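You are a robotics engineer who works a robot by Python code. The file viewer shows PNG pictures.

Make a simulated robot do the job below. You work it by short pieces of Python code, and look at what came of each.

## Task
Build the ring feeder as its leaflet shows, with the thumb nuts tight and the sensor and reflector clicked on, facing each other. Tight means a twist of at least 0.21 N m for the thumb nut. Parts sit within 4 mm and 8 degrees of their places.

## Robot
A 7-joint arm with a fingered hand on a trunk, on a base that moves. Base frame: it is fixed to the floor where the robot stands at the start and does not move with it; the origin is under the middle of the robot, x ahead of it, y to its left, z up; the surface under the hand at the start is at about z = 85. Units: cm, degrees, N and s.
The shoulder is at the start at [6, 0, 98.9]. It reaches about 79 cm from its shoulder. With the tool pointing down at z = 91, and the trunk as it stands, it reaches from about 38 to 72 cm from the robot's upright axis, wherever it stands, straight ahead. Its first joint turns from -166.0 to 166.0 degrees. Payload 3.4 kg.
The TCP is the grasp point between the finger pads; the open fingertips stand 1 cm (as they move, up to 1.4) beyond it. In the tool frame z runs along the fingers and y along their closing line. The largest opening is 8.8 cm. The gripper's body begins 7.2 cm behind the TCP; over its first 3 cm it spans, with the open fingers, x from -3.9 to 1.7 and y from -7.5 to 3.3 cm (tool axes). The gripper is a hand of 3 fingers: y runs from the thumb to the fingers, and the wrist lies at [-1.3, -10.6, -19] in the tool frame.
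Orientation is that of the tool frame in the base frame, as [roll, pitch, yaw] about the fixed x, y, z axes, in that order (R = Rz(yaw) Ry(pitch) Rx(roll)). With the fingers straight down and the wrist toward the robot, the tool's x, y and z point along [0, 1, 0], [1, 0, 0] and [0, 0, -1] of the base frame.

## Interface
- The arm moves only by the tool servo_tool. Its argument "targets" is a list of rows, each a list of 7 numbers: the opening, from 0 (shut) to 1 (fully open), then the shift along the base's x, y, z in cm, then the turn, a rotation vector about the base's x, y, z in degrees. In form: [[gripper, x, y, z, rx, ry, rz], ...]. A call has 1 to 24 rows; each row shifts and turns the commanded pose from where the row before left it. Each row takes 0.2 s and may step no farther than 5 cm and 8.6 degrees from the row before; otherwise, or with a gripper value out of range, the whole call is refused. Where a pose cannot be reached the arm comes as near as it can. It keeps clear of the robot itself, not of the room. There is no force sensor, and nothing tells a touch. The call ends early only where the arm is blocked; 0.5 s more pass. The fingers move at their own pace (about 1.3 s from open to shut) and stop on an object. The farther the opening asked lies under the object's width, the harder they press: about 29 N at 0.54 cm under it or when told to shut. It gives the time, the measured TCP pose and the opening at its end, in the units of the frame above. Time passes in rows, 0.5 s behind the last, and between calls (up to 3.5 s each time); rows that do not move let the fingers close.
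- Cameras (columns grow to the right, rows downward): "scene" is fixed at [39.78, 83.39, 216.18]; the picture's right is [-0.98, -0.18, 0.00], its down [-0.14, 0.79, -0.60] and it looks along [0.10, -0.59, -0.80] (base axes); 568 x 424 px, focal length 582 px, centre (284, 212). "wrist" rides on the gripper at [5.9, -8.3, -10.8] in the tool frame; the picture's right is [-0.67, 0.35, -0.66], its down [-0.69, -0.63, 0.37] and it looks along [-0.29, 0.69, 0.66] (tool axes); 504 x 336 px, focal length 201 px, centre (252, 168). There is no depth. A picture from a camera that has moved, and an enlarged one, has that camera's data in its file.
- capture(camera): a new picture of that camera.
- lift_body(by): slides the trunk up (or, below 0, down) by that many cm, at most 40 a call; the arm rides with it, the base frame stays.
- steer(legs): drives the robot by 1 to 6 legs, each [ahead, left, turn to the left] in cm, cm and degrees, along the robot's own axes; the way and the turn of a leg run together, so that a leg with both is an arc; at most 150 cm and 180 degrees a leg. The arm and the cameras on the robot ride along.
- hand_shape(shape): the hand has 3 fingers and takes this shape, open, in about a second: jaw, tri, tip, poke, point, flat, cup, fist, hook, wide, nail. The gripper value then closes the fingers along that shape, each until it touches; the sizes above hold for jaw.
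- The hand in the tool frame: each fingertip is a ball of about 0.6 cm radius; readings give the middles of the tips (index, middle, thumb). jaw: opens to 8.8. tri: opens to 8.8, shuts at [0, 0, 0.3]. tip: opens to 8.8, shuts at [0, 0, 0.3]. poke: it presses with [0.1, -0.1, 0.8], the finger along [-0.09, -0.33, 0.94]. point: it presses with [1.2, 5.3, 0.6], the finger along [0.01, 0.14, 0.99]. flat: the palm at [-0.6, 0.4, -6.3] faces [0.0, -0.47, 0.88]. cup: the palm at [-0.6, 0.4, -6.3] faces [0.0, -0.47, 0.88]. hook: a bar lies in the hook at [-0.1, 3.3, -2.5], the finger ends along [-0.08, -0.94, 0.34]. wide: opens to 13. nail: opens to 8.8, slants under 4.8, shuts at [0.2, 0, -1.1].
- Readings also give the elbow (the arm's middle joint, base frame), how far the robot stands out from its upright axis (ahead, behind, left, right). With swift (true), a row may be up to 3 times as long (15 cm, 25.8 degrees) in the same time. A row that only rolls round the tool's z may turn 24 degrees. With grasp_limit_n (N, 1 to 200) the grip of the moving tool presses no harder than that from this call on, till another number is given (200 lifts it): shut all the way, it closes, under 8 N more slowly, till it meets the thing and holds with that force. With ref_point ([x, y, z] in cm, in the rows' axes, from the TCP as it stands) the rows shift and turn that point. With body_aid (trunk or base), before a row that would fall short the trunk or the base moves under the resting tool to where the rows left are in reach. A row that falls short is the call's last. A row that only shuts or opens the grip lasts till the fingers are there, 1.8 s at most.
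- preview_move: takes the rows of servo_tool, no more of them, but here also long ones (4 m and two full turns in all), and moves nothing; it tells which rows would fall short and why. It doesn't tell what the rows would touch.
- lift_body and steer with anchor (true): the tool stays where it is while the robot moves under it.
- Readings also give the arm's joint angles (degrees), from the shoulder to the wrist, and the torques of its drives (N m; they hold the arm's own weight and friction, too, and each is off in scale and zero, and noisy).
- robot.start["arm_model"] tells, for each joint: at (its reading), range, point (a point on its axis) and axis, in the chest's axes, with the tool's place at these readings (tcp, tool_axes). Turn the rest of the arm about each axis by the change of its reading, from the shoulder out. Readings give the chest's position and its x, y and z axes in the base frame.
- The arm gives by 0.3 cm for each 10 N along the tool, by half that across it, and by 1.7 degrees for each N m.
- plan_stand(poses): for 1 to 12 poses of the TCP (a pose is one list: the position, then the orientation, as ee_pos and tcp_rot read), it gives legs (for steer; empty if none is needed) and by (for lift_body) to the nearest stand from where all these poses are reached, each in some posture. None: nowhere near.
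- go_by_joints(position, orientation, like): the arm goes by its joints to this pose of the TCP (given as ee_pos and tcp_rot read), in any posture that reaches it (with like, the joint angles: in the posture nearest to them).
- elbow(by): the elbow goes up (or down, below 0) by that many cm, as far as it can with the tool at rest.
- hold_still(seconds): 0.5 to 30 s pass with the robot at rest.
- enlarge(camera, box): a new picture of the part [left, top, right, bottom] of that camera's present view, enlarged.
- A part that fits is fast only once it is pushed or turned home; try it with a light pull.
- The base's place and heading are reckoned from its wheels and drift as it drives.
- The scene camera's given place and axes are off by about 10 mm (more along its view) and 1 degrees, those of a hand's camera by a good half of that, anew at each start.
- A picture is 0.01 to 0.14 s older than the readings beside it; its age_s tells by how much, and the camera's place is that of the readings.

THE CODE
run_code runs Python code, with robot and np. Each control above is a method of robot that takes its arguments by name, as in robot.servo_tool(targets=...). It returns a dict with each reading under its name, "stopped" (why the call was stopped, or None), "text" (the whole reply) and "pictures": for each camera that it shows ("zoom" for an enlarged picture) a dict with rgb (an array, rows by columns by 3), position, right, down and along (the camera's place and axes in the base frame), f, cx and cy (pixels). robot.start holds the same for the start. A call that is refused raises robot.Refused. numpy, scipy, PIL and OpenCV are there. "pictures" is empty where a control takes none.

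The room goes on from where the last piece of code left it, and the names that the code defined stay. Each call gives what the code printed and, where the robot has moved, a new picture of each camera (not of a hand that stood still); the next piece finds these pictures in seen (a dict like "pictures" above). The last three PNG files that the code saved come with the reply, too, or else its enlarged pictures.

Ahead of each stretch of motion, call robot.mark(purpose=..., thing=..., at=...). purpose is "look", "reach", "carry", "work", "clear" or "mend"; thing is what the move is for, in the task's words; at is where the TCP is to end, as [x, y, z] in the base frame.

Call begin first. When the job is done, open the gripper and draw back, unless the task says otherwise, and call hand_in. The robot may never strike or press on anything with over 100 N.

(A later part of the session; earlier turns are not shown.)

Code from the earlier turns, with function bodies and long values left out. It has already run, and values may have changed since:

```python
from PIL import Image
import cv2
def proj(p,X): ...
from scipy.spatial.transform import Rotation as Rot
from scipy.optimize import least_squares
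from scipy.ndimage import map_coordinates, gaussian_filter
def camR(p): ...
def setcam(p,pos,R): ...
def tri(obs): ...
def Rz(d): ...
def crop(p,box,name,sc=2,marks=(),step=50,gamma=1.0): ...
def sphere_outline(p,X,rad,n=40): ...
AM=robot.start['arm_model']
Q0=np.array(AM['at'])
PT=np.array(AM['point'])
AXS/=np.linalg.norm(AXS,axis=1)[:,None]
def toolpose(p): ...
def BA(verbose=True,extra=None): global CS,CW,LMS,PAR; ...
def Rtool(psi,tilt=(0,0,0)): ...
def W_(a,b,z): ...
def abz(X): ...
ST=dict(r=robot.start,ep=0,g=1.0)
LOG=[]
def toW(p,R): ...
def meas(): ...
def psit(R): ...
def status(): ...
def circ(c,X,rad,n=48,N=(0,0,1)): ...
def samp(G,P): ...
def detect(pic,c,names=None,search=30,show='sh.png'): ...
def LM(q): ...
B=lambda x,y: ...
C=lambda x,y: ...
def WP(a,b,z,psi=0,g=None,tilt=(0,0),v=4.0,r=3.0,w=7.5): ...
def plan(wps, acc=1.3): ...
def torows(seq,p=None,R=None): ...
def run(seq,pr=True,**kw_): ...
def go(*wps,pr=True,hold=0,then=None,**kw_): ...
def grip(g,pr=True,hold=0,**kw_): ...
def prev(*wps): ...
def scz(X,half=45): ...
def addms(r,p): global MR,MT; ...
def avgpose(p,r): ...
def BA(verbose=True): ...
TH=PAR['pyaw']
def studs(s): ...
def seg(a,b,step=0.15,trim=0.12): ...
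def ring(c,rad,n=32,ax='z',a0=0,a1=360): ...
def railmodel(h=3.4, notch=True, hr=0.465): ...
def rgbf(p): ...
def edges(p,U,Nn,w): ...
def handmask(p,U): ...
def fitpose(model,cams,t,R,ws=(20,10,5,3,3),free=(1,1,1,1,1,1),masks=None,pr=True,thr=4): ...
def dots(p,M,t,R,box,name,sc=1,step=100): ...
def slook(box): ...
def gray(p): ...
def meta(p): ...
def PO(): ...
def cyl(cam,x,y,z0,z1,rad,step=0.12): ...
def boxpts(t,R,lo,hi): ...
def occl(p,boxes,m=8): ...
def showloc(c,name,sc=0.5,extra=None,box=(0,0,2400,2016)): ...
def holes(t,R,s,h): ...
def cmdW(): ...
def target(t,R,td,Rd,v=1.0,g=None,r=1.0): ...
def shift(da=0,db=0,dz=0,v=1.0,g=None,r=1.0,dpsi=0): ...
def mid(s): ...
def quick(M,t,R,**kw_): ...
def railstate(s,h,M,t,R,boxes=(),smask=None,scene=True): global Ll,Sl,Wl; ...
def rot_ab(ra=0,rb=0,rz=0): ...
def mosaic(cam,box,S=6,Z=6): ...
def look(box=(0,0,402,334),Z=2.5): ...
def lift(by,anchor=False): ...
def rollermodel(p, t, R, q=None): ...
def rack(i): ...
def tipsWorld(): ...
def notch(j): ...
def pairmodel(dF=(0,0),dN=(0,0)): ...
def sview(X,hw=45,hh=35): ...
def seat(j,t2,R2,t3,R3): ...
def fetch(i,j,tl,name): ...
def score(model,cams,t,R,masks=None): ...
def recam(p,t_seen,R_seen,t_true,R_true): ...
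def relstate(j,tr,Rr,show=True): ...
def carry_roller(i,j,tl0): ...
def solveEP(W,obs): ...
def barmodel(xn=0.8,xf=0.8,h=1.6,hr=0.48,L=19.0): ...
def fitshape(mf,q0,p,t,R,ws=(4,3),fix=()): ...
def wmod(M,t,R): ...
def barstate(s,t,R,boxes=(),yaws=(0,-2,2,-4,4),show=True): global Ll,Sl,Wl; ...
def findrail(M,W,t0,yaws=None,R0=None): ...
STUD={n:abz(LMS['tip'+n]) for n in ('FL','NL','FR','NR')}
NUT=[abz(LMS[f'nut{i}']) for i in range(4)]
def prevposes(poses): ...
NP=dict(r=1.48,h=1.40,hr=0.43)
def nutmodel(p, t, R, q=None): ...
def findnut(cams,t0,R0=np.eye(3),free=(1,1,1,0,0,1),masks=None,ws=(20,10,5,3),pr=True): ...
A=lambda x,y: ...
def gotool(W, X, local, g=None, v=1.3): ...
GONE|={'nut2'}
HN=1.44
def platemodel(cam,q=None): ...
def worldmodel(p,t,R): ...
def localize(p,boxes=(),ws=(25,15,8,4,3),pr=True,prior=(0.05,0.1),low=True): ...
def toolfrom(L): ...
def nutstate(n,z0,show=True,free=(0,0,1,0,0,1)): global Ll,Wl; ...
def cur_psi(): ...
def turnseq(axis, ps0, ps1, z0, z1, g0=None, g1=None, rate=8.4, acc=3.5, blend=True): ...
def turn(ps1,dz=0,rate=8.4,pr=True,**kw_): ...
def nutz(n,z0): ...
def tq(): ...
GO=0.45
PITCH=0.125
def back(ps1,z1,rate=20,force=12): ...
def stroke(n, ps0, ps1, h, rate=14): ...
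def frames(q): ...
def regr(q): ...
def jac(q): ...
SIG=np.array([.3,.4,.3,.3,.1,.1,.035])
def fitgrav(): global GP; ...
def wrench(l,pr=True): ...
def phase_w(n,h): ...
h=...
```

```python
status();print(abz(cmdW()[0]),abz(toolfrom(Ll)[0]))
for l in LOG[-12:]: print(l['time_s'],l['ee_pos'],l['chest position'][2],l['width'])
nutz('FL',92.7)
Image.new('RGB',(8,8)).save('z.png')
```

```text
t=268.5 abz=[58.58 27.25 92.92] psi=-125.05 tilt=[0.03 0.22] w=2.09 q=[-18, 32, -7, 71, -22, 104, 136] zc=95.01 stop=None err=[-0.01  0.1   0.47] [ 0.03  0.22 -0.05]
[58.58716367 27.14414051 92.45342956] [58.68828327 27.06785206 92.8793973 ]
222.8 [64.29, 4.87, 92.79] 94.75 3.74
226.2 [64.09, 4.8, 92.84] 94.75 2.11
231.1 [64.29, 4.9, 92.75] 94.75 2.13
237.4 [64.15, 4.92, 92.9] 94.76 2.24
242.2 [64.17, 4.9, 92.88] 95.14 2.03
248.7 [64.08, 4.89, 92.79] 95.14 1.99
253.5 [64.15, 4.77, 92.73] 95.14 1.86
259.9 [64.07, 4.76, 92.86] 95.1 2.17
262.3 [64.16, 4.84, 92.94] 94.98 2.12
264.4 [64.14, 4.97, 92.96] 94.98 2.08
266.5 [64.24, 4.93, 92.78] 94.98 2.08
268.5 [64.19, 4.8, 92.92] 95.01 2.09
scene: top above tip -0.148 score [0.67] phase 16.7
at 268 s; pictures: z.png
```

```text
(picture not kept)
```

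```python
def rebase(kz=0.85,kxy=0.0):
    e=meas()[0]-ST['cp'];ST['cp']=ST['cp']+e*[kxy,kxy,kz]
rebase();h=-0.148
back(135,STUD['FL'][2]+h-0.22,force=14);status()
for ps in (75,15,-45,-105):
    turn(ps,dz=-PITCH*60/360,rate=12,pr=False);w=wrench(ST['r']);print('   ',ps,ST['r']['width'],ST['r']['fingertips'])
    h-=PITCH*60/360
    if -w[5]>0.17: break
status();tn,Rn=nutstate('FL',STUD['FL'][2]+h)
```

```text
t=274.6 abz=[58.42 27.03 92.48] psi=134.65 tilt=[-0.35  0.07] w=2.19 q=[-3, 38, -16, 62, 31, 111, -143] zc=95.01 stop=None err=[ 0.01 -0.16  0.01] [-0.35  0.07 -0.35]
t=276.6 force(a,b,z)=[4.2 0.6 2. ] twist cw=0.070 (+-0.051)
    75 1.97 [[0.48, 1.5, 0.27], [-0.91, 1.75, 0.33], [-0.02, -1.81, 0.21]]
t=278.8 force(a,b,z)=[ 0.4 -4.   2.9] twist cw=0.014 (+-0.056)
    15 2.09 [[0.48, 1.58, 0.32], [-0.91, 1.75, 0.33], [0.25, -1.67, 0.21]]
t=280.9 force(a,b,z)=[-5.1 -3.5  2.8] twist cw=0.172 (+-0.051)
    -45 2.11 [[0.47, 1.46, 0.26], [-0.91, 1.75, 0.33], [-0.11, -1.71, 0.26]]
t=280.9 abz=[58.85 27.6  92.62] psi=-45.15 tilt=[ 0.42 -0.57] w=2.11 q=[-14, 2, 1, 112, -40, 52, 81] zc=94.95 stop=None err=[0.22 0.31 0.22] [ 0.43 -0.56 -0.15]
loc shift [ 0.001 -0.084 -0.044] [-0.01 -0.13  0.06] [128/158 med 0.45]
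nut score [0.77] [58.593 27.158 92.707] axis lean(a,b) deg [0. 0.] phase 26.2
top above tip -0.129 in tool [-0.43  0.09 -0.12] tq [1.44, -7.35, -1.37, -4.39, -0.68, 1.27, 0.0] [[0.47, 1.46, 0.26], [-0.91, 1.75, 0.33], [-0.11, -1.71, 0.26]]
at 281 s; pictures: scene, wrist, a.png
```

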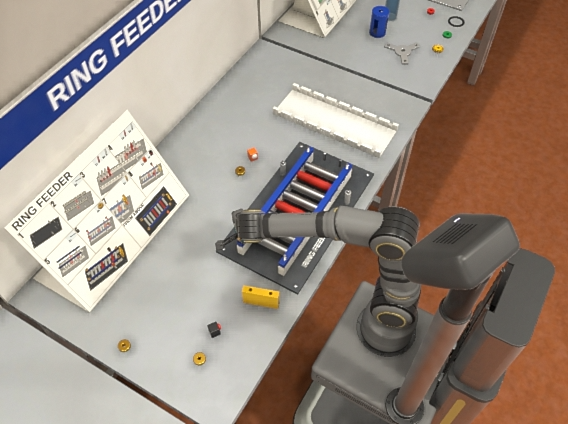

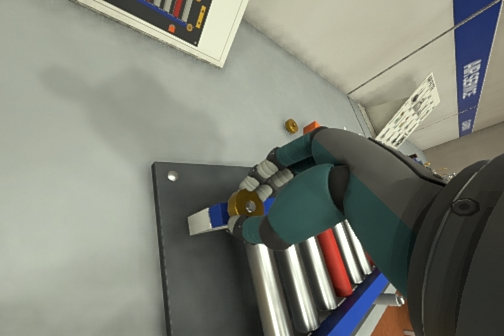

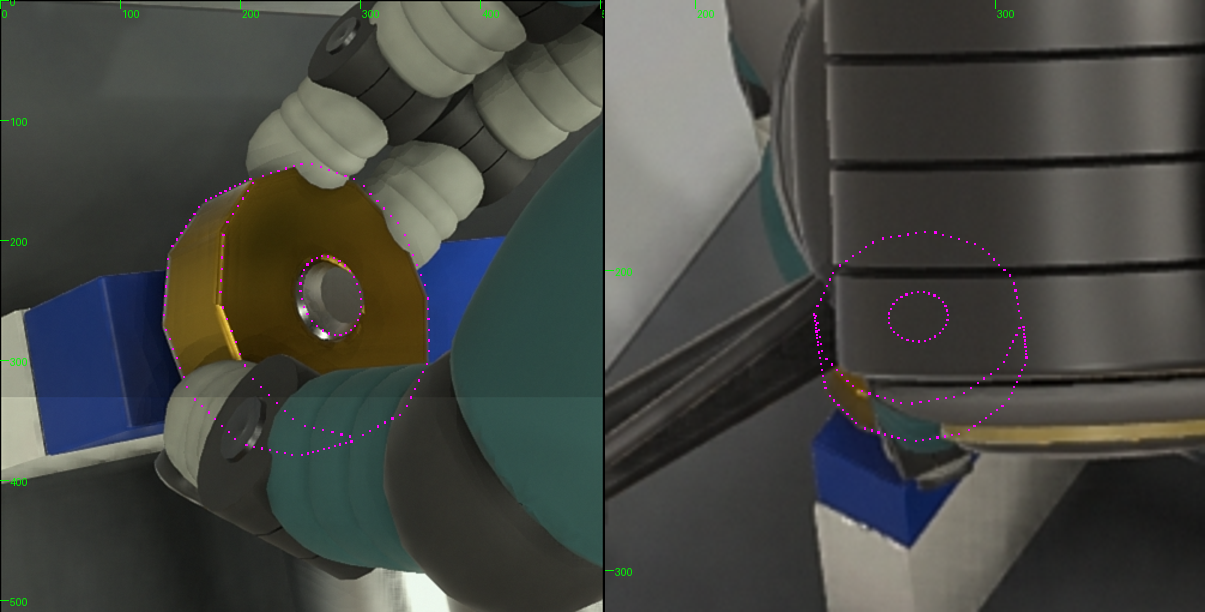

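```python
def sphase(n,h):
    s=LMS['tip'+n];Sv=sview(np.array([s[0],s[1],s[2]+h]));t,R=findnut([Sv],np.array([s[0],s[1],s[2]+h]),free=(1,1,0,0,0,1),ws=(6,4,3),pr=False)
    return round(float((np.degrees(np.arctan2(R[1,0],R[0,0]))-TH)%30),1),round(float(score(nutmodel,[Sv],t,R)[0]),2)
grip(GO);rebase(0.85,0.85)
ST['axis']=W_(STUD['FL'][0]+0.0,STUD['FL'][1]+0.08,0)[:2];h=-0.15
p,R=cmdW();seq=turnseq(ST['axis'],cur_psi(),30,p[2],STUD['FL'][2]+h-0.27,rate=8.4);ST['psi']=30;run(seq)
print('phase before',sphase('FL',h))
grip(0.0,hold=1,grasp_limit_n=200);wrench(ST['r']);print(ST['r']['fingertips'],sphase('FL',h))
for ps in (18,6):
    turn(ps,pr=False);w=wrench(ST['r']);print('   ',ps,ST['r']['width'],ST['r']['fingertips'],'phase',sphase('FL',h));status()
tn,Rn=nutstate('FL',STUD['FL'][2]+h)
```

```text
t=282.6 abz=[58.43 27.35 92.52] psi=-45.35 tilt=[-0.07  0.07] w=3.87 q=[-13, 2, 1, 112, -40, 53, 80] zc=94.97 stop=None err=[-0.2   0.06  0.12] [-0.07  0.07 -0.35]
t=285.5 abz=[58.72 27.15 92.43] psi=29.55 tilt=[-0.16 -0.32] w=3.87 q=[-13, 0, -21, 114, 35, 40, -60] zc=94.97 stop=None err=[ 0.14 -0.21  0.01] [-0.16 -0.32 -0.45]
phase before (26.1, 0.87)
t=287.1 abz=[58.76 27.13 92.37] psi=29.35 tilt=[-0.08 -0.27] w=1.66 q=[-13, 0, -21, 114, 35, 40, -60] zc=94.97 stop=None err=[ 0.19 -0.22 -0.05] [-0.07 -0.27 -0.65]
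t=287.1 force(a,b,z)=[-2.   1.3  0.4] twist cw=-0.028 (+-0.054)
[[0.87, 1.42, 0.41], [-0.93, 1.21, 0.34], [-0.12, -1.81, 0.16]] (0.5, 0.72)
t=288.4 force(a,b,z)=[-0.5 -0.7  0.1] twist cw=0.116 (+-0.056)
    18 1.37 [[0.7, 1.22, 0.47], [-1.01, 1.17, 0.33], [-0.38, -1.79, 0.17]] phase (22.5, 0.75)
t=288.4 abz=[58.76 27.3  92.42] psi=17.85 tilt=[ 0.19 -0.25] w=1.37 q=[-14, -3, -19, 117, 24, 33, -40] zc=94.97 stop=None err=[ 0.17 -0.05  0.  ] [ 0.19 -0.25 -0.15]
t=289.7 force(a,b,z)=[-1.4  1.7  0.3] twist cw=0.230 (+-0.056)
    6 1.38 [[0.59, 1.38, 0.4], [-1.07, 1.12, 0.36], [-0.24, -1.88, 0.21]] phase (10.2, 0.74)
t=289.7 abz=[58.83 27.17 92.43] psi=6.25 tilt=[-0.19 -0.12] w=1.38 q=[-13, -4, -14, 119, 7, 29, -13] zc=94.97 stop=None err=[ 0.22 -0.18  0.01] [-0.19 -0.12  0.25]
loc shift [-0.009 -0.04  -0.01 ] [-0.07 -0.06  0.03] [104/130 med 0.38]
nut score [0.63] [58.593 27.158 92.654] axis lean(a,b) deg [0. 0.] phase 11.8
top above tip -0.181 in tool [ 0.04 -0.22 -0.25] tq [-0.5, -5.85, 0.67, -4.53, 0.32, -0.24, 0.27] [[0.59, 1.38, 0.4], [-1.07, 1.12, 0.36], [-0.24, -1.88, 0.21]]
at 290 s; pictures: scene, wrist, a.png
```

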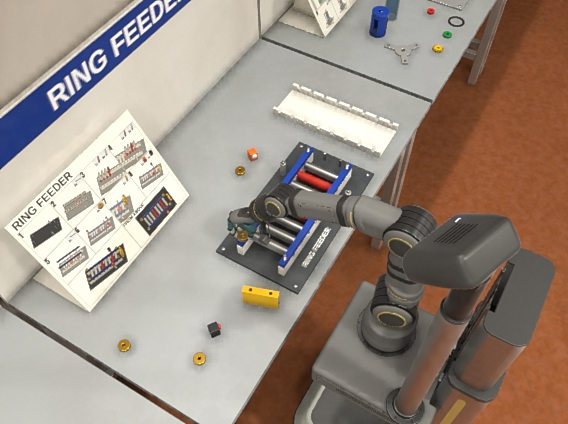

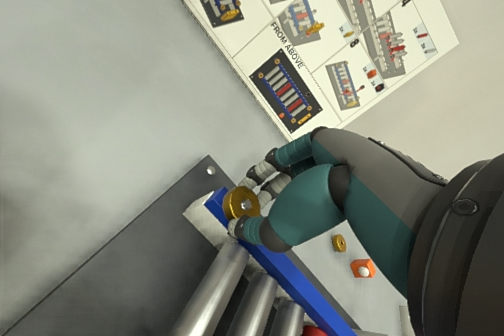

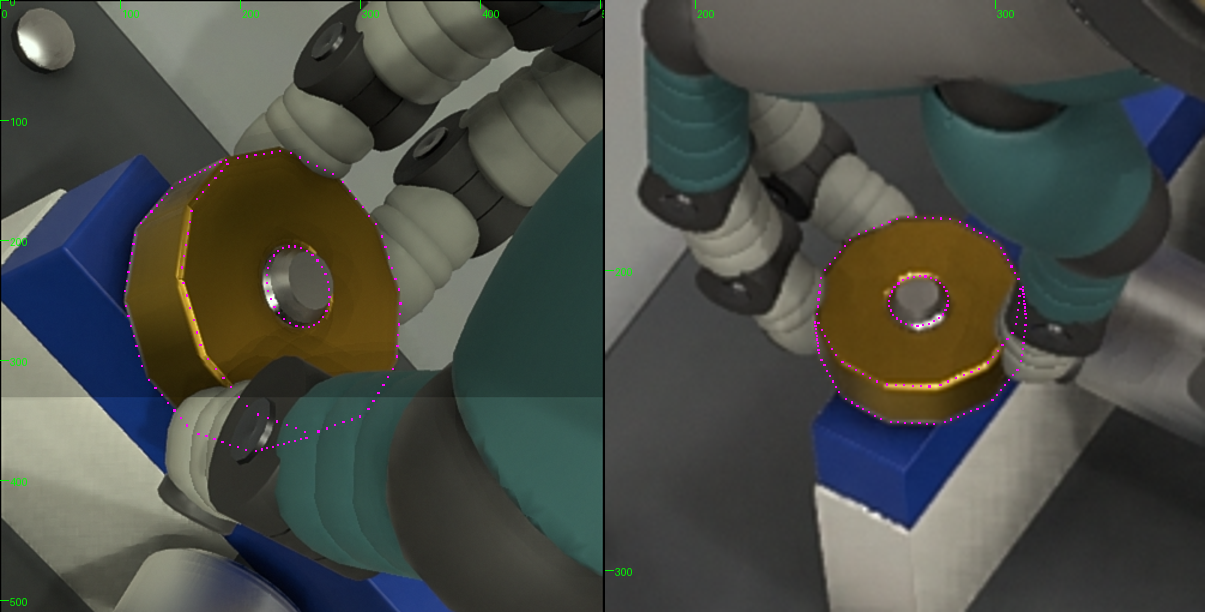

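```python
for ps in (-4,-14,-24):
    turn(ps,pr=False);w=wrench(ST['r']);print('   ',ps,ST['r']['width'],ST['r']['fingertips'],'phase',sphase('FL',-0.18),ST['r']['joint torques'])
    if -w[5]>0.36: break
status();tn,Rn=nutstate('FL',STUD['FL'][2]-0.18)
```

```text
t=290.9 force(a,b,z)=[ 0.4  3.9 -0.4] twist cw=0.307 (+-0.056)
    -4 1.36 [[0.59, 1.3, 0.44], [-1.0, 1.16, 0.28], [-0.24, -1.85, 0.21]] phase (3.7, 0.61) [-1.22, -5.45, 1.46, -4.98, 0.55, -0.6, 0.4]
t=292.1 force(a,b,z)=[ 1.   4.1 -0.7] twist cw=0.443 (+-0.054)
    -14 1.38 [[0.57, 1.43, 0.43], [-1.0, 1.16, 0.28], [-0.24, -1.85, 0.21]] phase (25.6, 0.64) [-1.18, -5.24, 1.57, -5.22, 0.5, -0.67, 0.51]
t=292.1 abz=[58.77 27.14 92.34] psi=-13.85 tilt=[-0.14 -0.17] w=1.38 q=[-10, -4, -5, 119, -22, 32, 34] zc=94.97 stop=None err=[ 0.12 -0.2  -0.08] [-0.14 -0.17  0.15]
loc shift [ 0.041 -0.055 -0.002] [ 0.03 -0.04  0.02] [117/162 med 0.55]
nut score [0.64] [58.593 27.158 92.634] axis lean(a,b) deg [0. 0.] phase 22.8
top above tip -0.201 in tool [ 0.09 -0.28 -0.28] tq [-1.18, -5.24, 1.57, -5.22, 0.5, -0.67, 0.51] [[0.57, 1.43, 0.43], [-1.0, 1.16, 0.28], [-0.24, -1.85, 0.21]]
at 292 s; pictures: scene, wrist, a.png
```

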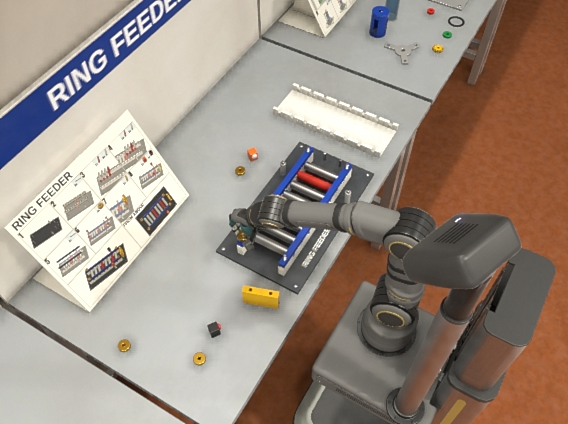

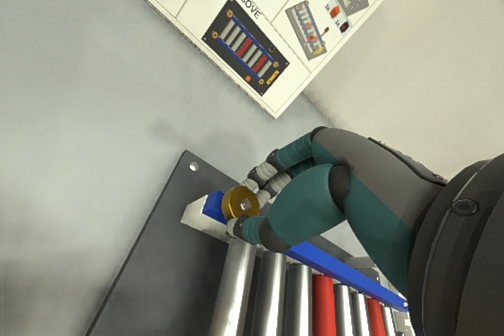

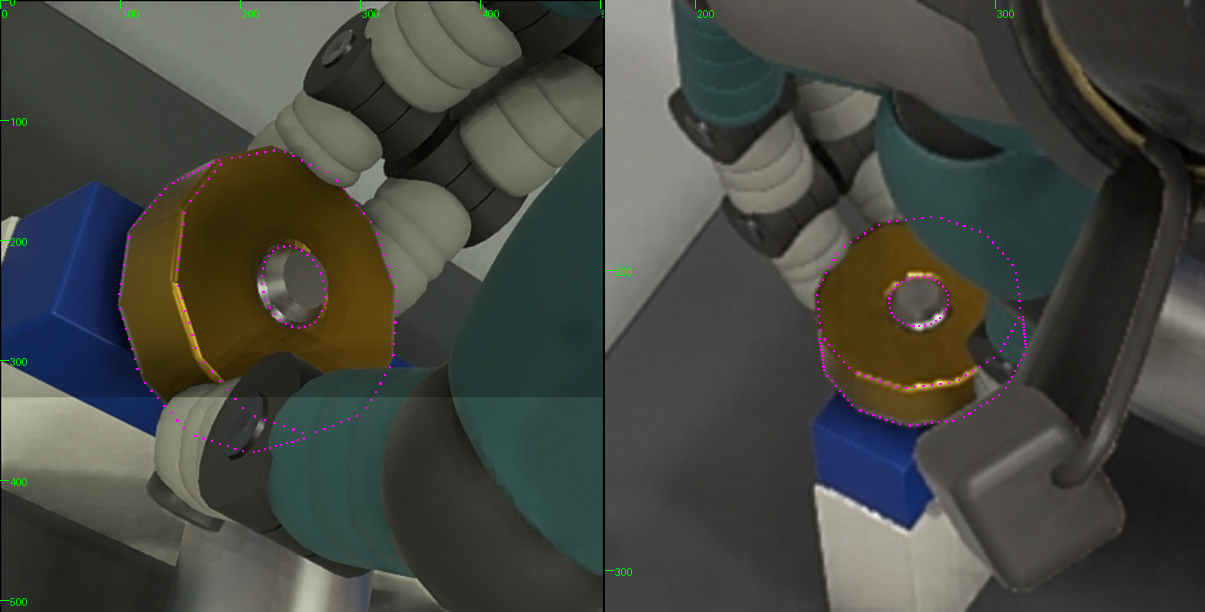

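```python
robot.mark(purpose='clear',thing='thumb nut',at=(cmdW()[0]+[0,0,4]).tolist())
grip(GO);print('phase after release',sphase('FL',-0.19))
ST['cp']=ST['cp']+Rz(TH)@[0.13,-0.12,0]
GONE|={'tipFL'}
def fetchnut(i,n,psn,PS,via):
    p0=abz(cmdW()[0]);ps0=psit(cmdW()[1])[0];nn=NUT[i];o=Rz(-TH)@Rtool(psn)@np.array([-0.13,-0.05,-0.25]);g=nn-o
    robot.mark(purpose='reach',thing='thumb nut',at=W_(*g).tolist())
    m=0.5*(p0+g);d=g-p0
    go(WP(p0[0],p0[1],96.5,ps0,v=2.5,r=2.5),WP(m[0]+via[0],m[1]+via[1],97.8,(ps0+psn)/2,0.47,r=8),WP(g[0]-0.02*d[0],g[1]-0.02*d[1],93.5,psn,r=3.5),WP(*g,psn,v=1.8))
    grip(0.0,hold=1,grasp_limit_n=12);print(ST['r']['fingertips']);assert 1.8<ST['r']['width']<3.0
    GONE.add(f'nut{i}')
def carrynut(n,psn,PS,via):
    s=STUD[n];p0=abz(cmdW()[0]);o=Rz(-TH)@Rtool(PS)@np.array([-0.13,-0.05,-0.2]);g=s+[0,0.08,HN+0.5]-o;m=0.5*(p0+g);d=g-p0
    robot.mark(purpose='carry',thing='thumb nut',at=W_(s[0],s[1],s[2]).tolist())
    wps=[WP(p0[0],p0[1],93.5,psn,v=2.5,r=4),WP(m[0]+via[0],m[1]+via[1],98,0.5*(psn+PS),r=7),WP(g[0]-0.03*d[0],g[1]-0.03*d[1],g[2]+2.8,PS,r=2.5),WP(*g,PS,v=2)]
    go(*wps);ST['psi']=PS
def overstud(n):
    global Wl,Ll
    Wl=look(Z=4);pt,Rt=toW(*toolpose(Wl['nom']));t0=pt+Rt@[-0.13,-0.05,-0.2]
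    Ll=localize(Wl,[boxpts(t0,np.eye(3),(-1.6,-1.6,-1.1),(1.6,1.6,0.2))]);pl,Rl=toolfrom(Ll);t0=pl+Rl@[-0.13,-0.05,-0.2]
    Sv=sview(t0);t,R=findnut([Ll],t0,free=(1,1,1,1,1,1),ws=(25,12,5,3));print(' wrist only',(Rz(-TH)@(t+R@[0,0,-HN]-LMS['tip'+n])).round(3),(Rl.T@(t-pl)).round(2))
    t,R=fitpose(nutmodel,[Ll,Sv],t,R,ws=(12,8,4,3),pr=False);e=Rz(-TH)@(t+R@[0,0,-HN]-LMS['tip'+n])
    print(' both',score(nutmodel,[Ll,Sv],t,R).round(2),e.round(3),'in tool',(Rl.T@(t-pl)).round(2),'lean',np.degrees((Rz(-TH)@R[:,2])[:2]).round(1))
    Wz=look((205,165,289,250),Z=6);Lz=setcam(Wz,Ll['position'],camR(Ll))
    c1=dots(Lz,nutmodel(Lz,t,R),t,R,np.array([0,0,504,510]),None,sc=1.2);c2=dots(Sv,nutmodel(Sv,t,R),t,R,np.array([170,110,370,314]),None,sc=3)
    im=Image.new('RGB',(605+600,612));im.paste(c1,(0,0));im.paste(c2,(605,0));im.save('a.png')
    return t,R,e,Rl.T@(t-pl)
fetchnut(3,'NL',60,175,(0,0))
s=STUD['NL'];print(prevposes([(51,58,94,60),(49,43,98,120),(s[0],s[1],95,175)]+[(s[0],s[1],93,a) for a in range(175,-186,-20)]))
```

```text
t=293.5 abz=[58.78 27.11 92.35] psi=-14.35 tilt=[-0.15 -0.17] w=4.01 q=[-10, -4, -4, 119, -23, 32, 36] zc=94.97 stop=None err=[ 0.13 -0.23 -0.07] [-0.14 -0.17 -0.35]
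phase after release (24.4, 0.67)
t=297.3 abz=[51.2  58.13 86.23] psi=59.65 tilt=[-0.12  0.19] w=4.09 q=[-36, 14, 2, 109, 32, 26, -48] zc=94.93 stop=None err=[ 0.    0.05 -0.02] [-0.12  0.19 -0.35]
t=299.0 abz=[51.2  58.13 86.24] psi=59.65 tilt=[-0.04  0.14] w=2.39 q=[-36, 14, 2, 109, 32, 26, -48] zc=94.93 stop=None err=[ 0.    0.05 -0.01] [-0.04  0.14 -0.35]
[[0.54, 1.68, 0.26], [-0.94, 1.51, 0.3], [0.02, -1.86, 0.27]]
every row is in reach
at 299 s; pictures: scene, wrist, 1738_zoom.png
```

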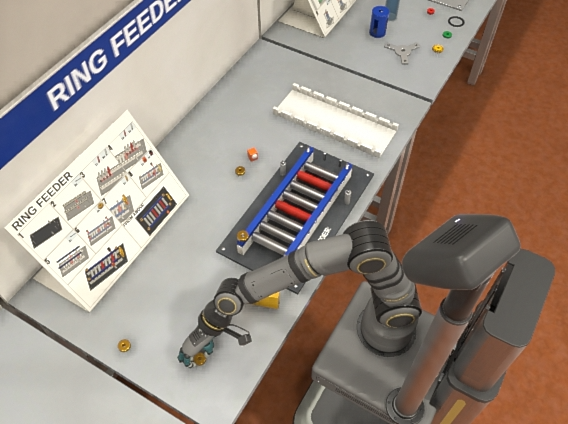

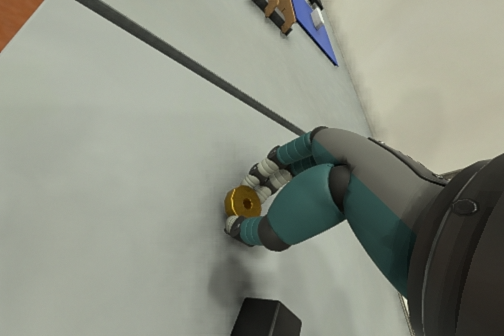

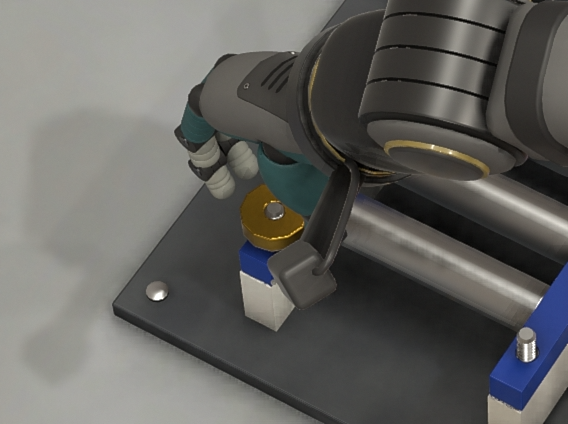

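```python
carrynut('NL',60,175,(0,0))
tn,Rn,e,lc=overstud('NL')
```

```text
t=303.7 abz=[46.1  27.21 94.56] psi=174.65 tilt=[-0.13 -0.29] w=2.05 q=[-7, 12, -5, 95, 5, 109, -173] zc=94.93 stop=None err=[-0.04  0.09 -0.02] [-0.12 -0.29 -0.35]
loc shift [-0.102  0.01  -0.015] [ 0.08 -0.06  0.24] [87/122 med 0.80]
nut score [0.84] [46.158 27.275 94.706] axis lean(a,b) deg [3.97 2.95] phase 21.2
 wrist only [-0.142  0.042  0.436] [-0.11 -0.08 -0.11]
 both [0.82 0.3 ] [-0.247  0.05   0.397] in tool [-0.13 -0.03 -0.06] lean [6.5 3.6]
at 304 s; pictures: scene, wrist, a.png
```

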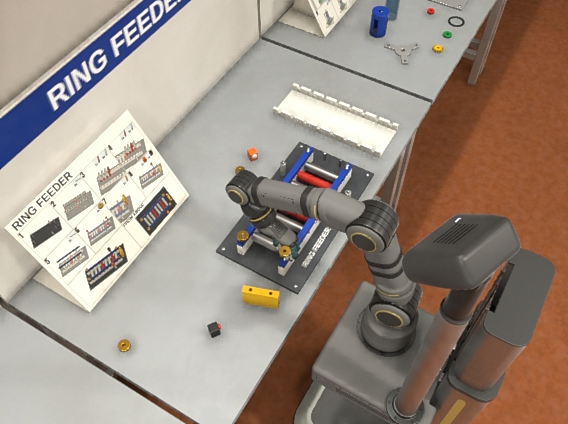

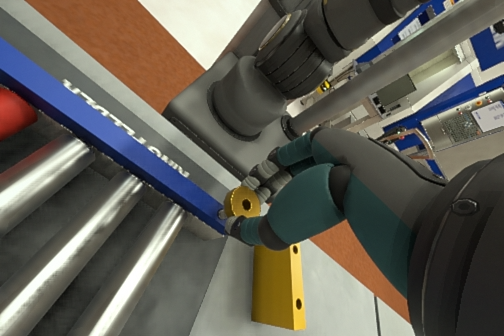

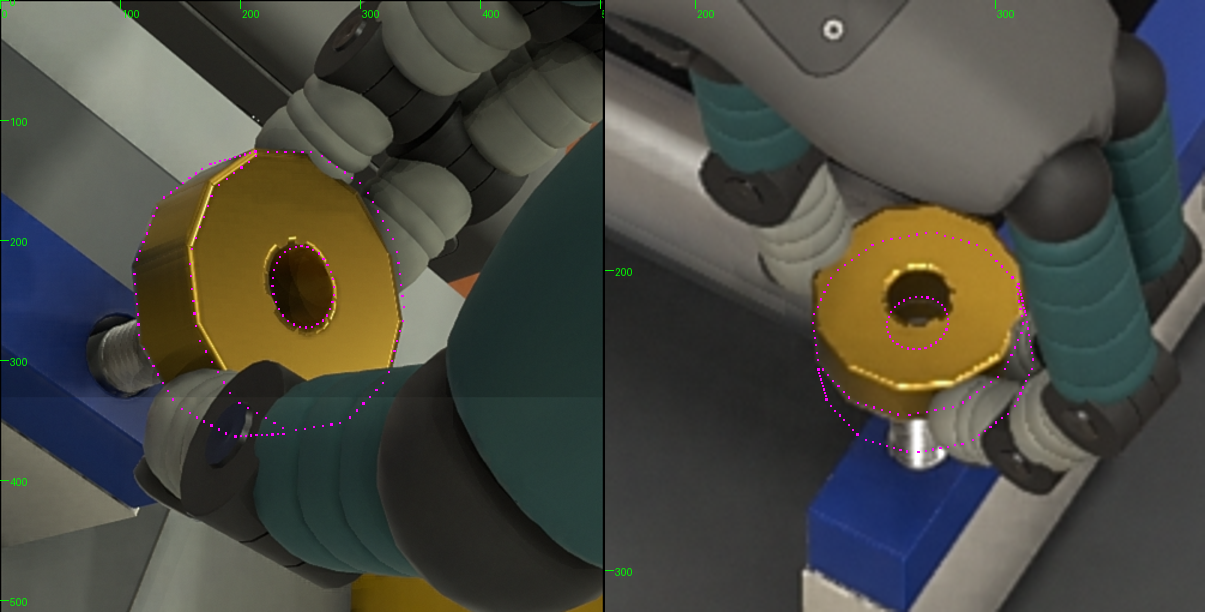

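```python
def goldmask(p):
    im=p['rgb'].astype(int);g=((im[...,0]-im[...,2]>35)&(im[...,1]>im[...,2]+15)&(im[...,0]<im[...,1]*1.75)).astype(np.uint8)
    k_=7 if 'nom' in p else 5;g=cv2.dilate(g,np.ones((k_,k_),np.uint8));H,W=g.shape
    return lambda M,U: g[np.clip(U[:,1].astype(int),0,H-1),np.clip(U[:,0].astype(int),0,W-1)]>0
def overstud(n,new=True):
    global Wl,Ll
    if new: Wl=look(Z=4)
    pt,Rt=toW(*toolpose(Wl['nom']));t0=pt+Rt@[-0.13,-0.05,-0.2]
    Ll=localize(Wl,[boxpts(t0,np.eye(3),(-1.6,-1.6,-1.1),(1.6,1.6,0.2))]);pl,Rl=toolfrom(Ll);t0=pl+Rl@[-0.13,-0.05,-0.2]
    Sv=sview(t0);t,R=findnut([Ll],t0,free=(1,1,1,1,1,1),ws=(25,12,5,3),pr=False);d=t-Ll['position'];d/=np.linalg.norm(d);res=[];mk=[None,goldmask(Sv)]
    for s_ in (-0.6,-0.3,0,0.3):
        t1,R1=fitpose(nutmodel,[Ll,Sv],t+s_*d,R,ws=(12,8,4,3),pr=False);res.append((score(nutmodel,[Ll,Sv],t1,R1),t1,R1))
    sc,t,R=max(res,key=lambda x:x[0].sum());t,R=fitpose(nutmodel,[Ll,Sv],t,R,ws=(4,3),masks=mk,pr=False)
    e=Rz(-TH)@(t+R@[0,0,-HN]-LMS['tip'+n])
    print(' both',sc.round(2),'bore bottom - tip',e.round(3),'in tool',(Rl.T@(t-pl)).round(2),'lean',np.degrees((Rz(-TH)@R[:,2])[:2]).round(1))
    Wz=look((205,165,289,250),Z=6);Lz=setcam(Wz,Ll['position'],camR(Ll))
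    c1=dots(Lz,nutmodel(Lz,t,R),t,R,np.array([0,0,504,510]),None,sc=1.2);c2=dots(Sv,nutmodel(Sv,t,R),t,R,np.array([170,110,370,314]),None,sc=3)
    im=Image.new('RGB',(605+600,612));im.paste(c1,(0,0));im.paste(c2,(605,0));im.save('a.png')
    return t,R,e,Rl.T@(t-pl)
tn,Rn,e,lc=overstud('NL',False);print(ST['r']['fingertips'])
```

```text
loc shift [-0.102  0.01  -0.015] [ 0.08 -0.06  0.24] [87/122 med 0.80]
 both [0.89 0.31] bore bottom - tip [-0.248  0.094  0.321] in tool [-0.15  0.02  0.01] lean [4.7 3.1]
[[0.52, 1.65, 0.25], [-0.85, 1.36, 0.39], [0.02, -1.86, 0.27]]
at 304 s; pictures: a.png
```

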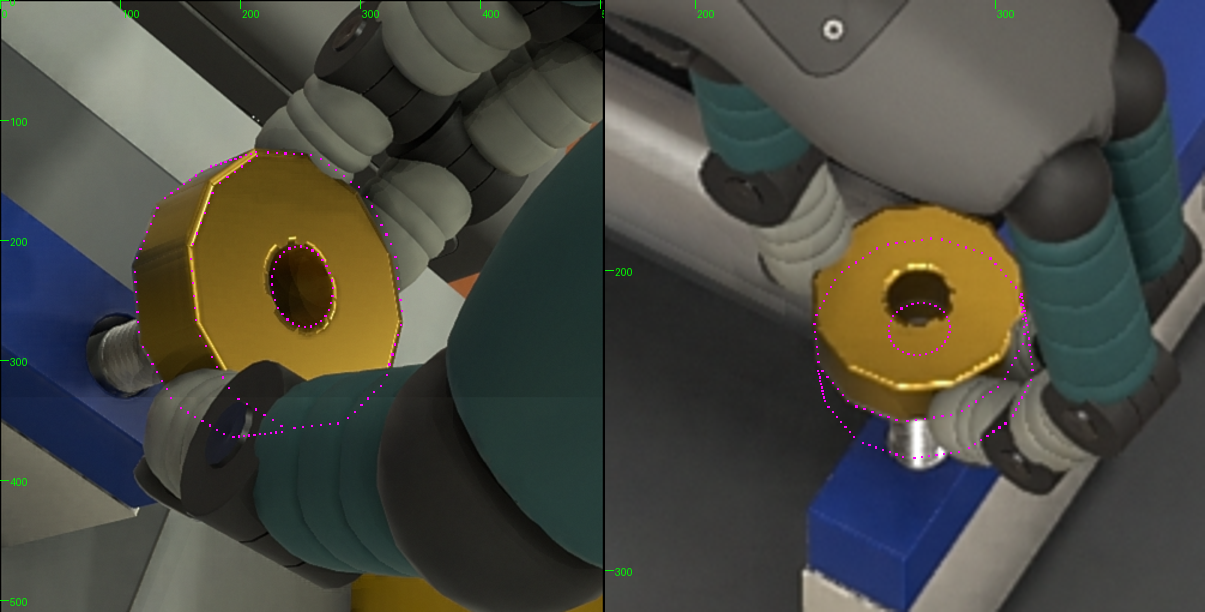

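```python
pl,Rl=toolfrom(Ll);t0=pl+Rl@[-0.13,-0.05,-0.2];Sv=sview(t0);Wz=look((205,165,289,250),Z=6);Lz=setcam(Wz,Ll['position'],camR(Ll))
us=np.array([275,208.7]);uw=np.array([251.7,238.3])
X=tri([(Sv,us),(Lz,uw)]);print(abz(X),proj(Sv,X)-us,proj(Lz,X)-uw,Rl.T@(X-pl),abz(pl))
mk=[None,goldmask(Sv)];res=[]
for ph in (0,10,20):
    t1,R1=fitpose(nutmodel,[Lz,Sv],X,Rz(ph),ws=(12,8,4,3),masks=mk,pr=False);res.append((score(nutmodel,[Lz,Sv],t1,R1),t1,R1))
sc,t,R=max(res,key=lambda x:x[0].sum());print(sc,abz(t),np.degrees((Rz(-TH)@R[:,2])[:2]).round(1),(Rz(-TH)@(t+R@[0,0,-HN]-LMS['tipNL'])).round(3))
T=pl+np.array(ST['r']['fingertips'])@Rl.T
c1=dots(Lz,nutmodel(Lz,t,R),t,R,np.array([0,0,504,510]),None,sc=1.6);c2=crop(Sv,[170,110,370,314],None,sc=4,marks=[sphere_outline(Sv,x,0.55) for x in T]+[circ(Sv,t,1.46,N=R[:,2]),circ(Sv,LMS['tipNL']-[0,0,1.57],0.4)])
im=Image.new('RGB',(806+800,816));im.paste(c1,(0,0));im.paste(c2,(806,0));im.save('a.png')
```

```text
[46.26105172 27.08873362 94.91925621] [-1.30167374  0.31945046] [-0.7306525  -4.49087654] [ 0.07087889 -0.20095833 -0.3204984 ] [46.06941054 27.17711098 94.5974016 ]
[0.47674419 0.75301205] [46.2229106  27.10452494 94.95409551] [1.2 2.6] [-0.008 -0.12   0.681]
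at 304 s; pictures: a.png
```

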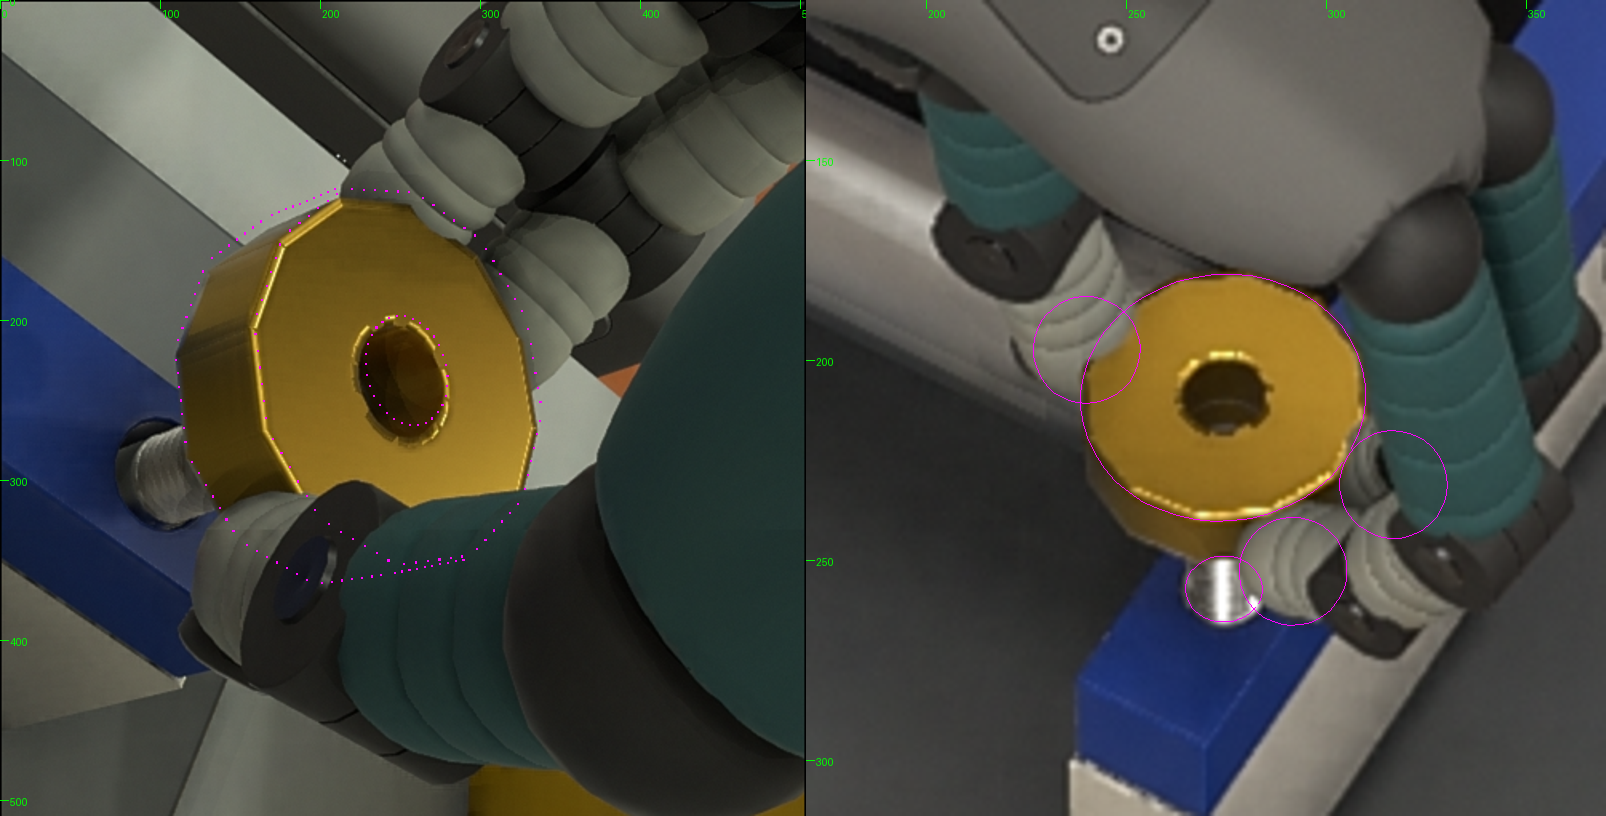

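```python
NP.update(r=1.465,h=0.98,hr=0.43)
base=LMS['tipNL']-[0,0,1.57];print('stud base predicted',proj(Lz,base).round(1),'scene',proj(Sv,base).round(1))
mk=[None,goldmask(Sv)];res=[]
for ph in (0,10,20):
    t1,R1=fitpose(nutmodel,[Lz,Sv],X,Rz(ph),ws=(12,8,4,3),masks=mk,pr=False);res.append((score(nutmodel,[Lz,Sv],t1,R1),t1,R1))
sc,t,R=max(res,key=lambda x:x[0].sum());print(sc,abz(t),np.degrees((Rz(-TH)@R[:,2])[:2]).round(1),(Rz(-TH)@(t+R@[0,0,-HN]-LMS['tipNL'])).round(3))
t1,R1=findnut([Lz],X,free=(1,1,1,1,1,1),ws=(15,8,4,3));print((Rz(-TH)@(t1+R1@[0,0,-HN]-LMS['tipNL'])).round(3),(Rl.T@(t1-pl)).round(2))
cam=Lz['position'];SM=np.vstack([ring(base,0.4),cyl(cam,base[0],base[1],base[2],base[2]+1.4,0.4,0.05)])
dots(Lz,SM,np.zeros(3),np.eye(3),np.array([40,220,200,380]),'a.png',sc=5)
```

```text
stud base predicted [ 92.1 294.2] scene [274.4 257.2]
[0.71084337 0.65625   ] [46.25126588 27.10373783 94.92297237] [-1.6  1.7] [ 0.092 -0.098  0.649]
nut score [0.9] [46.206 27.196 94.793] axis lean(a,b) deg [2.96 2.09] phase 20.8
[-0.068 -0.015  0.52 ] [-0.03 -0.14 -0.19]
at 304 s; pictures: a.png
```

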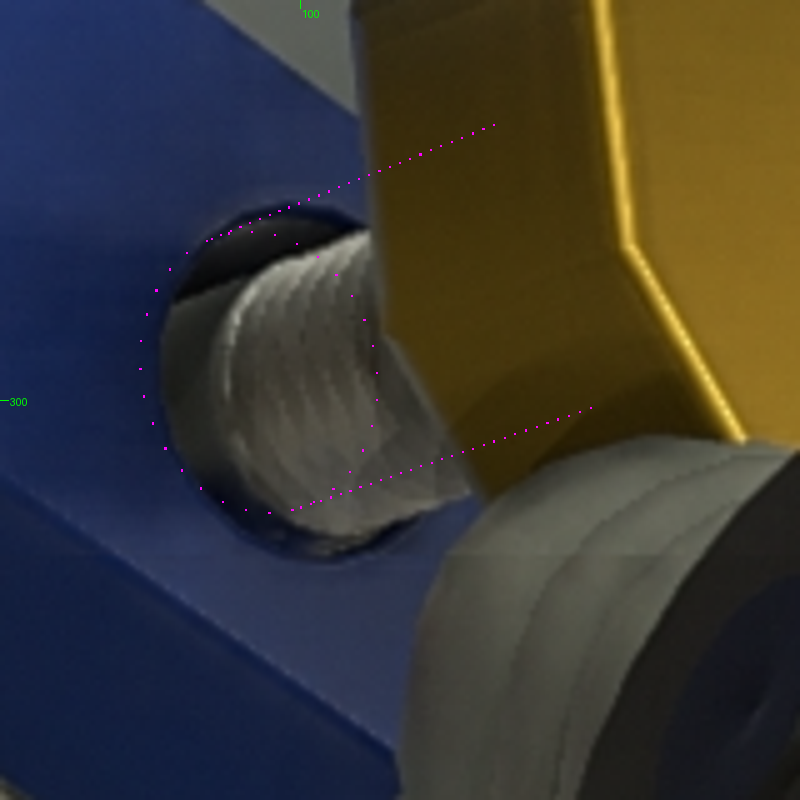

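```python
GONE|={'yF','yN'}
def anchor(Lz,n,pr=True):
    # shift the wrist camera sideways so that the stud's visible outline fits
    base=LMS['tip'+n]-[0,0,1.57];cam=Lz['position'];gm=goldmask(Lz)
    SM=cyl(cam,base[0],base[1],base[2]+0.05,base[2]+1.0,0.4,0.04)-np.r_[base,0,0,0]
    side=np.cross(base-cam,[0,0,1.]);side/=np.linalg.norm(side);best=[]
    for s_ in np.arange(-0.25,0.251,0.01):
        U=proj(Lz,SM[:,:3]+base+s_*side);Tn=proj(Lz,SM[:,:3]+base+s_*side+[0,0,0.01])-U;Tn/=np.linalg.norm(Tn,axis=1)[:,None];Nn=np.stack([Tn[:,1],-Tn[:,0]],1)
        ok=~gm(SM,U)&handmask(Lz,U);im=gaussian_filter(Lz['rgb'][...,0].astype(np.float32),1) if '_r' not in Lz else Lz['_r'];Lz['_r']=im
        best.append((np.minimum(np.abs(samp(im,U[ok]+2*Nn[ok])-samp(im,U[ok]-2*Nn[ok])),40).sum(),s_))
    s_=max(best)[1]
    if pr: print('stud anchor shift %.2f'%s_,(Rz(-TH)@(-s_*side)).round(2))
    c=setcam(Lz,cam-s_*side,camR(Lz));return c
def overstud(n,new=True):
    global Wl,Ll,Lz,Wz
    if new: Wl=look(Z=4);Wz=look((205,165,289,250),Z=6)
    pt,Rt=toW(*toolpose(Wl['nom']));t0=pt+Rt@[-0.1,-0.1,-0.2]
    Ll=localize(Wl,[boxpts(t0,np.eye(3),(-1.6,-1.6,-1.1),(1.6,1.6,0.2))]);Lz=anchor(setcam(Wz,Ll['position'],camR(Ll)),n);pl,Rl=toolfrom(Lz);t0=pl+Rl@[-0.1,-0.1,-0.2]
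    t,R=findnut([Lz],t0,free=(1,1,1,1,1,1),ws=(25,12,5,3));print(' wrist only',(Rz(-TH)@(t+R@[0,0,-HN]-LMS['tip'+n])).round(3),(Rl.T@(t-pl)).round(2))
    Sv=sview(t0);d=t-Lz['position'];d/=np.linalg.norm(d);res=[];mk=[None,goldmask(Sv)]
    for s_ in (-0.4,-0.2,0,0.2):
        t1,R1=fitpose(nutmodel,[Lz,Sv],t+s_*d,R,ws=(8,4,3),masks=mk,pr=False);res.append((score(nutmodel,[Lz,Sv],t1,R1),t1,R1))
    sc,t,R=max(res,key=lambda x:x[0].sum());e=Rz(-TH)@(t+R@[0,0,-HN]-LMS['tip'+n])
    print(' both',sc.round(2),'bore bottom - tip',e.round(3),'in tool',(Rl.T@(t-pl)).round(2),'lean',np.degrees((Rz(-TH)@R[:,2])[:2]).round(1))
    base=LMS['tip'+n]-[0,0,1.57];X=np.vstack([nutmodel(Lz,t,R)[:,:3]@R.T+t,cyl(Lz['position'],base[0],base[1],base[2],base[2]+0.8,0.4,0.05)[:,:3]])
    c1=dots(Lz,X,np.zeros(3),np.eye(3),np.array([20,80,400,420]),None,sc=1.8);c2=dots(Sv,nutmodel(Sv,t,R),t,R,np.array([170,110,370,314]),None,sc=3)
    im=Image.new('RGB',(684+600,612));im.paste(c1,(0,0));im.paste(c2,(684,0));im.save('a.png')
    return t,R,e,Rl.T@(t-pl)
tn,Rn,e,lc=overstud('NL',False)
```

```text
loc shift [-0.033 -0.145 -0.057] [-0.13  0.07  0.2 ] [67/67 med 0.18]
stud anchor shift -0.02 [0.01 0.02 0.  ]
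nut score [0.88] [46.26  27.042 94.728] axis lean(a,b) deg [4.15 3.1 ] phase 20.8
 wrist only [-0.044 -0.195  0.458] [-0.05 -0.13 -0.18]
 both [0.88 0.72] bore bottom - tip [ 0.04  -0.219  0.5  ] in tool [-0.01 -0.15 -0.22] lean [1.5 2.5]
at 304 s; pictures: a.png
```

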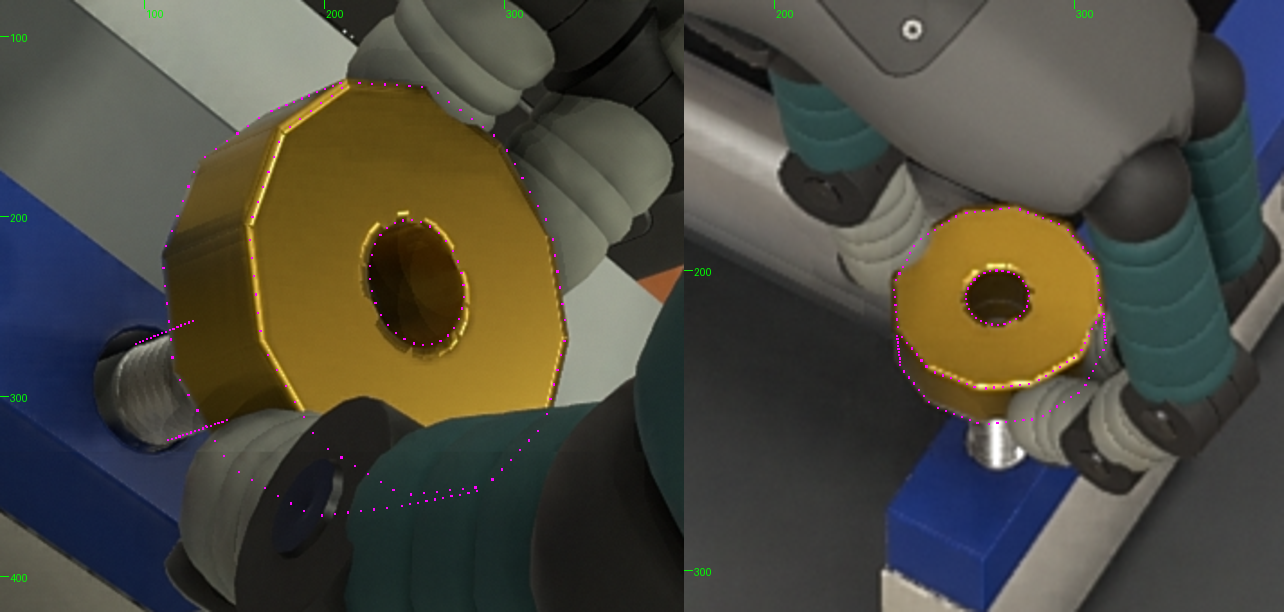

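```python
def puton(n,e,lean=(0,0),hs=0.33):
    dz=-(e[2]+HN-hs);la=np.radians(lean)*0.9
    go(shift(-e[0],-e[1],-max(0,e[2]-0.3),v=0.2,r=0.05),shift(-e[0],-e[1],-e[2]-0.45,v=0.35,r=0.1),shift(-e[0]-la[0],-e[1]-la[1],dz,v=0.35))
    w=wrench(ST['r']);print(ST['r']['fingertips']);return w
w=puton('NL',np.array([0.02,-0.21,0.5]),(2.5,2.7))
h=nutz('NL',STUD['NL'][2]+0.35)
assert h<0.55 and abs(w[2])<7
NC=np.array([-0.08,-0.09,0.0]);p,R=cmdW();ST['axis']=(p+R@NC)[:2]-0.5*(Rz(TH)@w[:3])[:2]/20;print(abz([*ST['axis'],0]))
robot.mark(purpose='work',thing='thumb nut',at=[*ST['axis'],92.4])
turn(-175,dz=-PITCH*350/360,rate=14);wrench(ST['r']);print(ST['r']['fingertips']);h=nutz('NL',STUD['NL'][2]+h-0.12)
Image.new('RGB',(8,8)).save('z.png')
```

```text
t=305.2 abz=[46.14 27.37 92.92] psi=174.65 tilt=[-0.13 -0.29] w=2.05 q=[-7, 13, -5, 97, 6, 106, -173] zc=94.93 stop=None err=[ 0.06  0.09 -0.05] [-0.12 -0.29 -0.35]
t=305.2 force(a,b,z)=[ 2.6 -0.6  1.2] twist cw=-0.011 (+-0.051)
[[0.52, 1.65, 0.25], [-0.85, 1.36, 0.39], [0.02, -1.86, 0.27]]
scene: top above tip 0.243 score [0.79] phase 19.3
[46.11122625 27.36653526  0.        ]
t=312.4 abz=[46.13 27.33 92.89] psi=-175.05 tilt=[-0.  0.] w=2.09 q=[115, -35, 102, 97, 19, 111, 154] zc=94.94 stop=None err=[0.1  0.05 0.05] [-0.    0.   -0.05]
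t=312.4 force(a,b,z)=[1.1 0.1 4.5] twist cw=0.113 (+-0.052)
[[0.53, 1.67, 0.31], [-0.85, 1.36, 0.39], [-0.03, -1.79, 0.25]]
scene: top above tip 0.083 score [0.43] phase 0.8
at 312 s; pictures: scene, wrist, z.png
```

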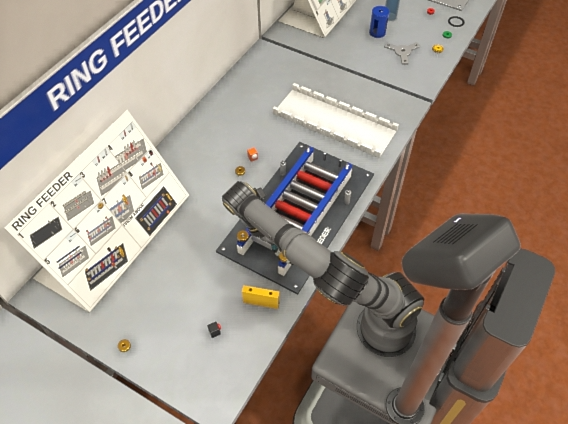

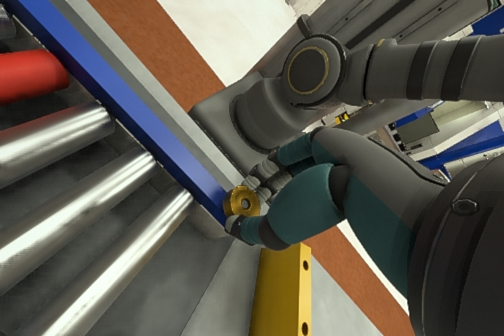

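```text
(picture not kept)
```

```python
tn,Rn=nutstate('NL',STUD['NL'][2]+0.1)
s=STUD['NL'];print(prevposes([(s[0],s[1],92.8,a) for a in list(range(-145,166,31))+list(range(134,-176,-28))]))
```

```text
loc shift [-0.047 -0.148 -0.036] [-0.15  0.09  0.13] [63/63 med 0.12]
nut score [0.87] [46.2   27.158 93.05 ] axis lean(a,b) deg [0. 0.] phase 3.6
top above tip 0.215 in tool [ 0.05 -0.09 -0.18] tq [0.52, 6.28, -3.85, -4.52, -0.37, 0.67, 0.13] [[0.53, 1.67, 0.31], [-0.85, 1.36, 0.39], [-0.03, -1.79, 0.25]]
every row is in reach
at 312 s; pictures: scene, wrist, a.png
```

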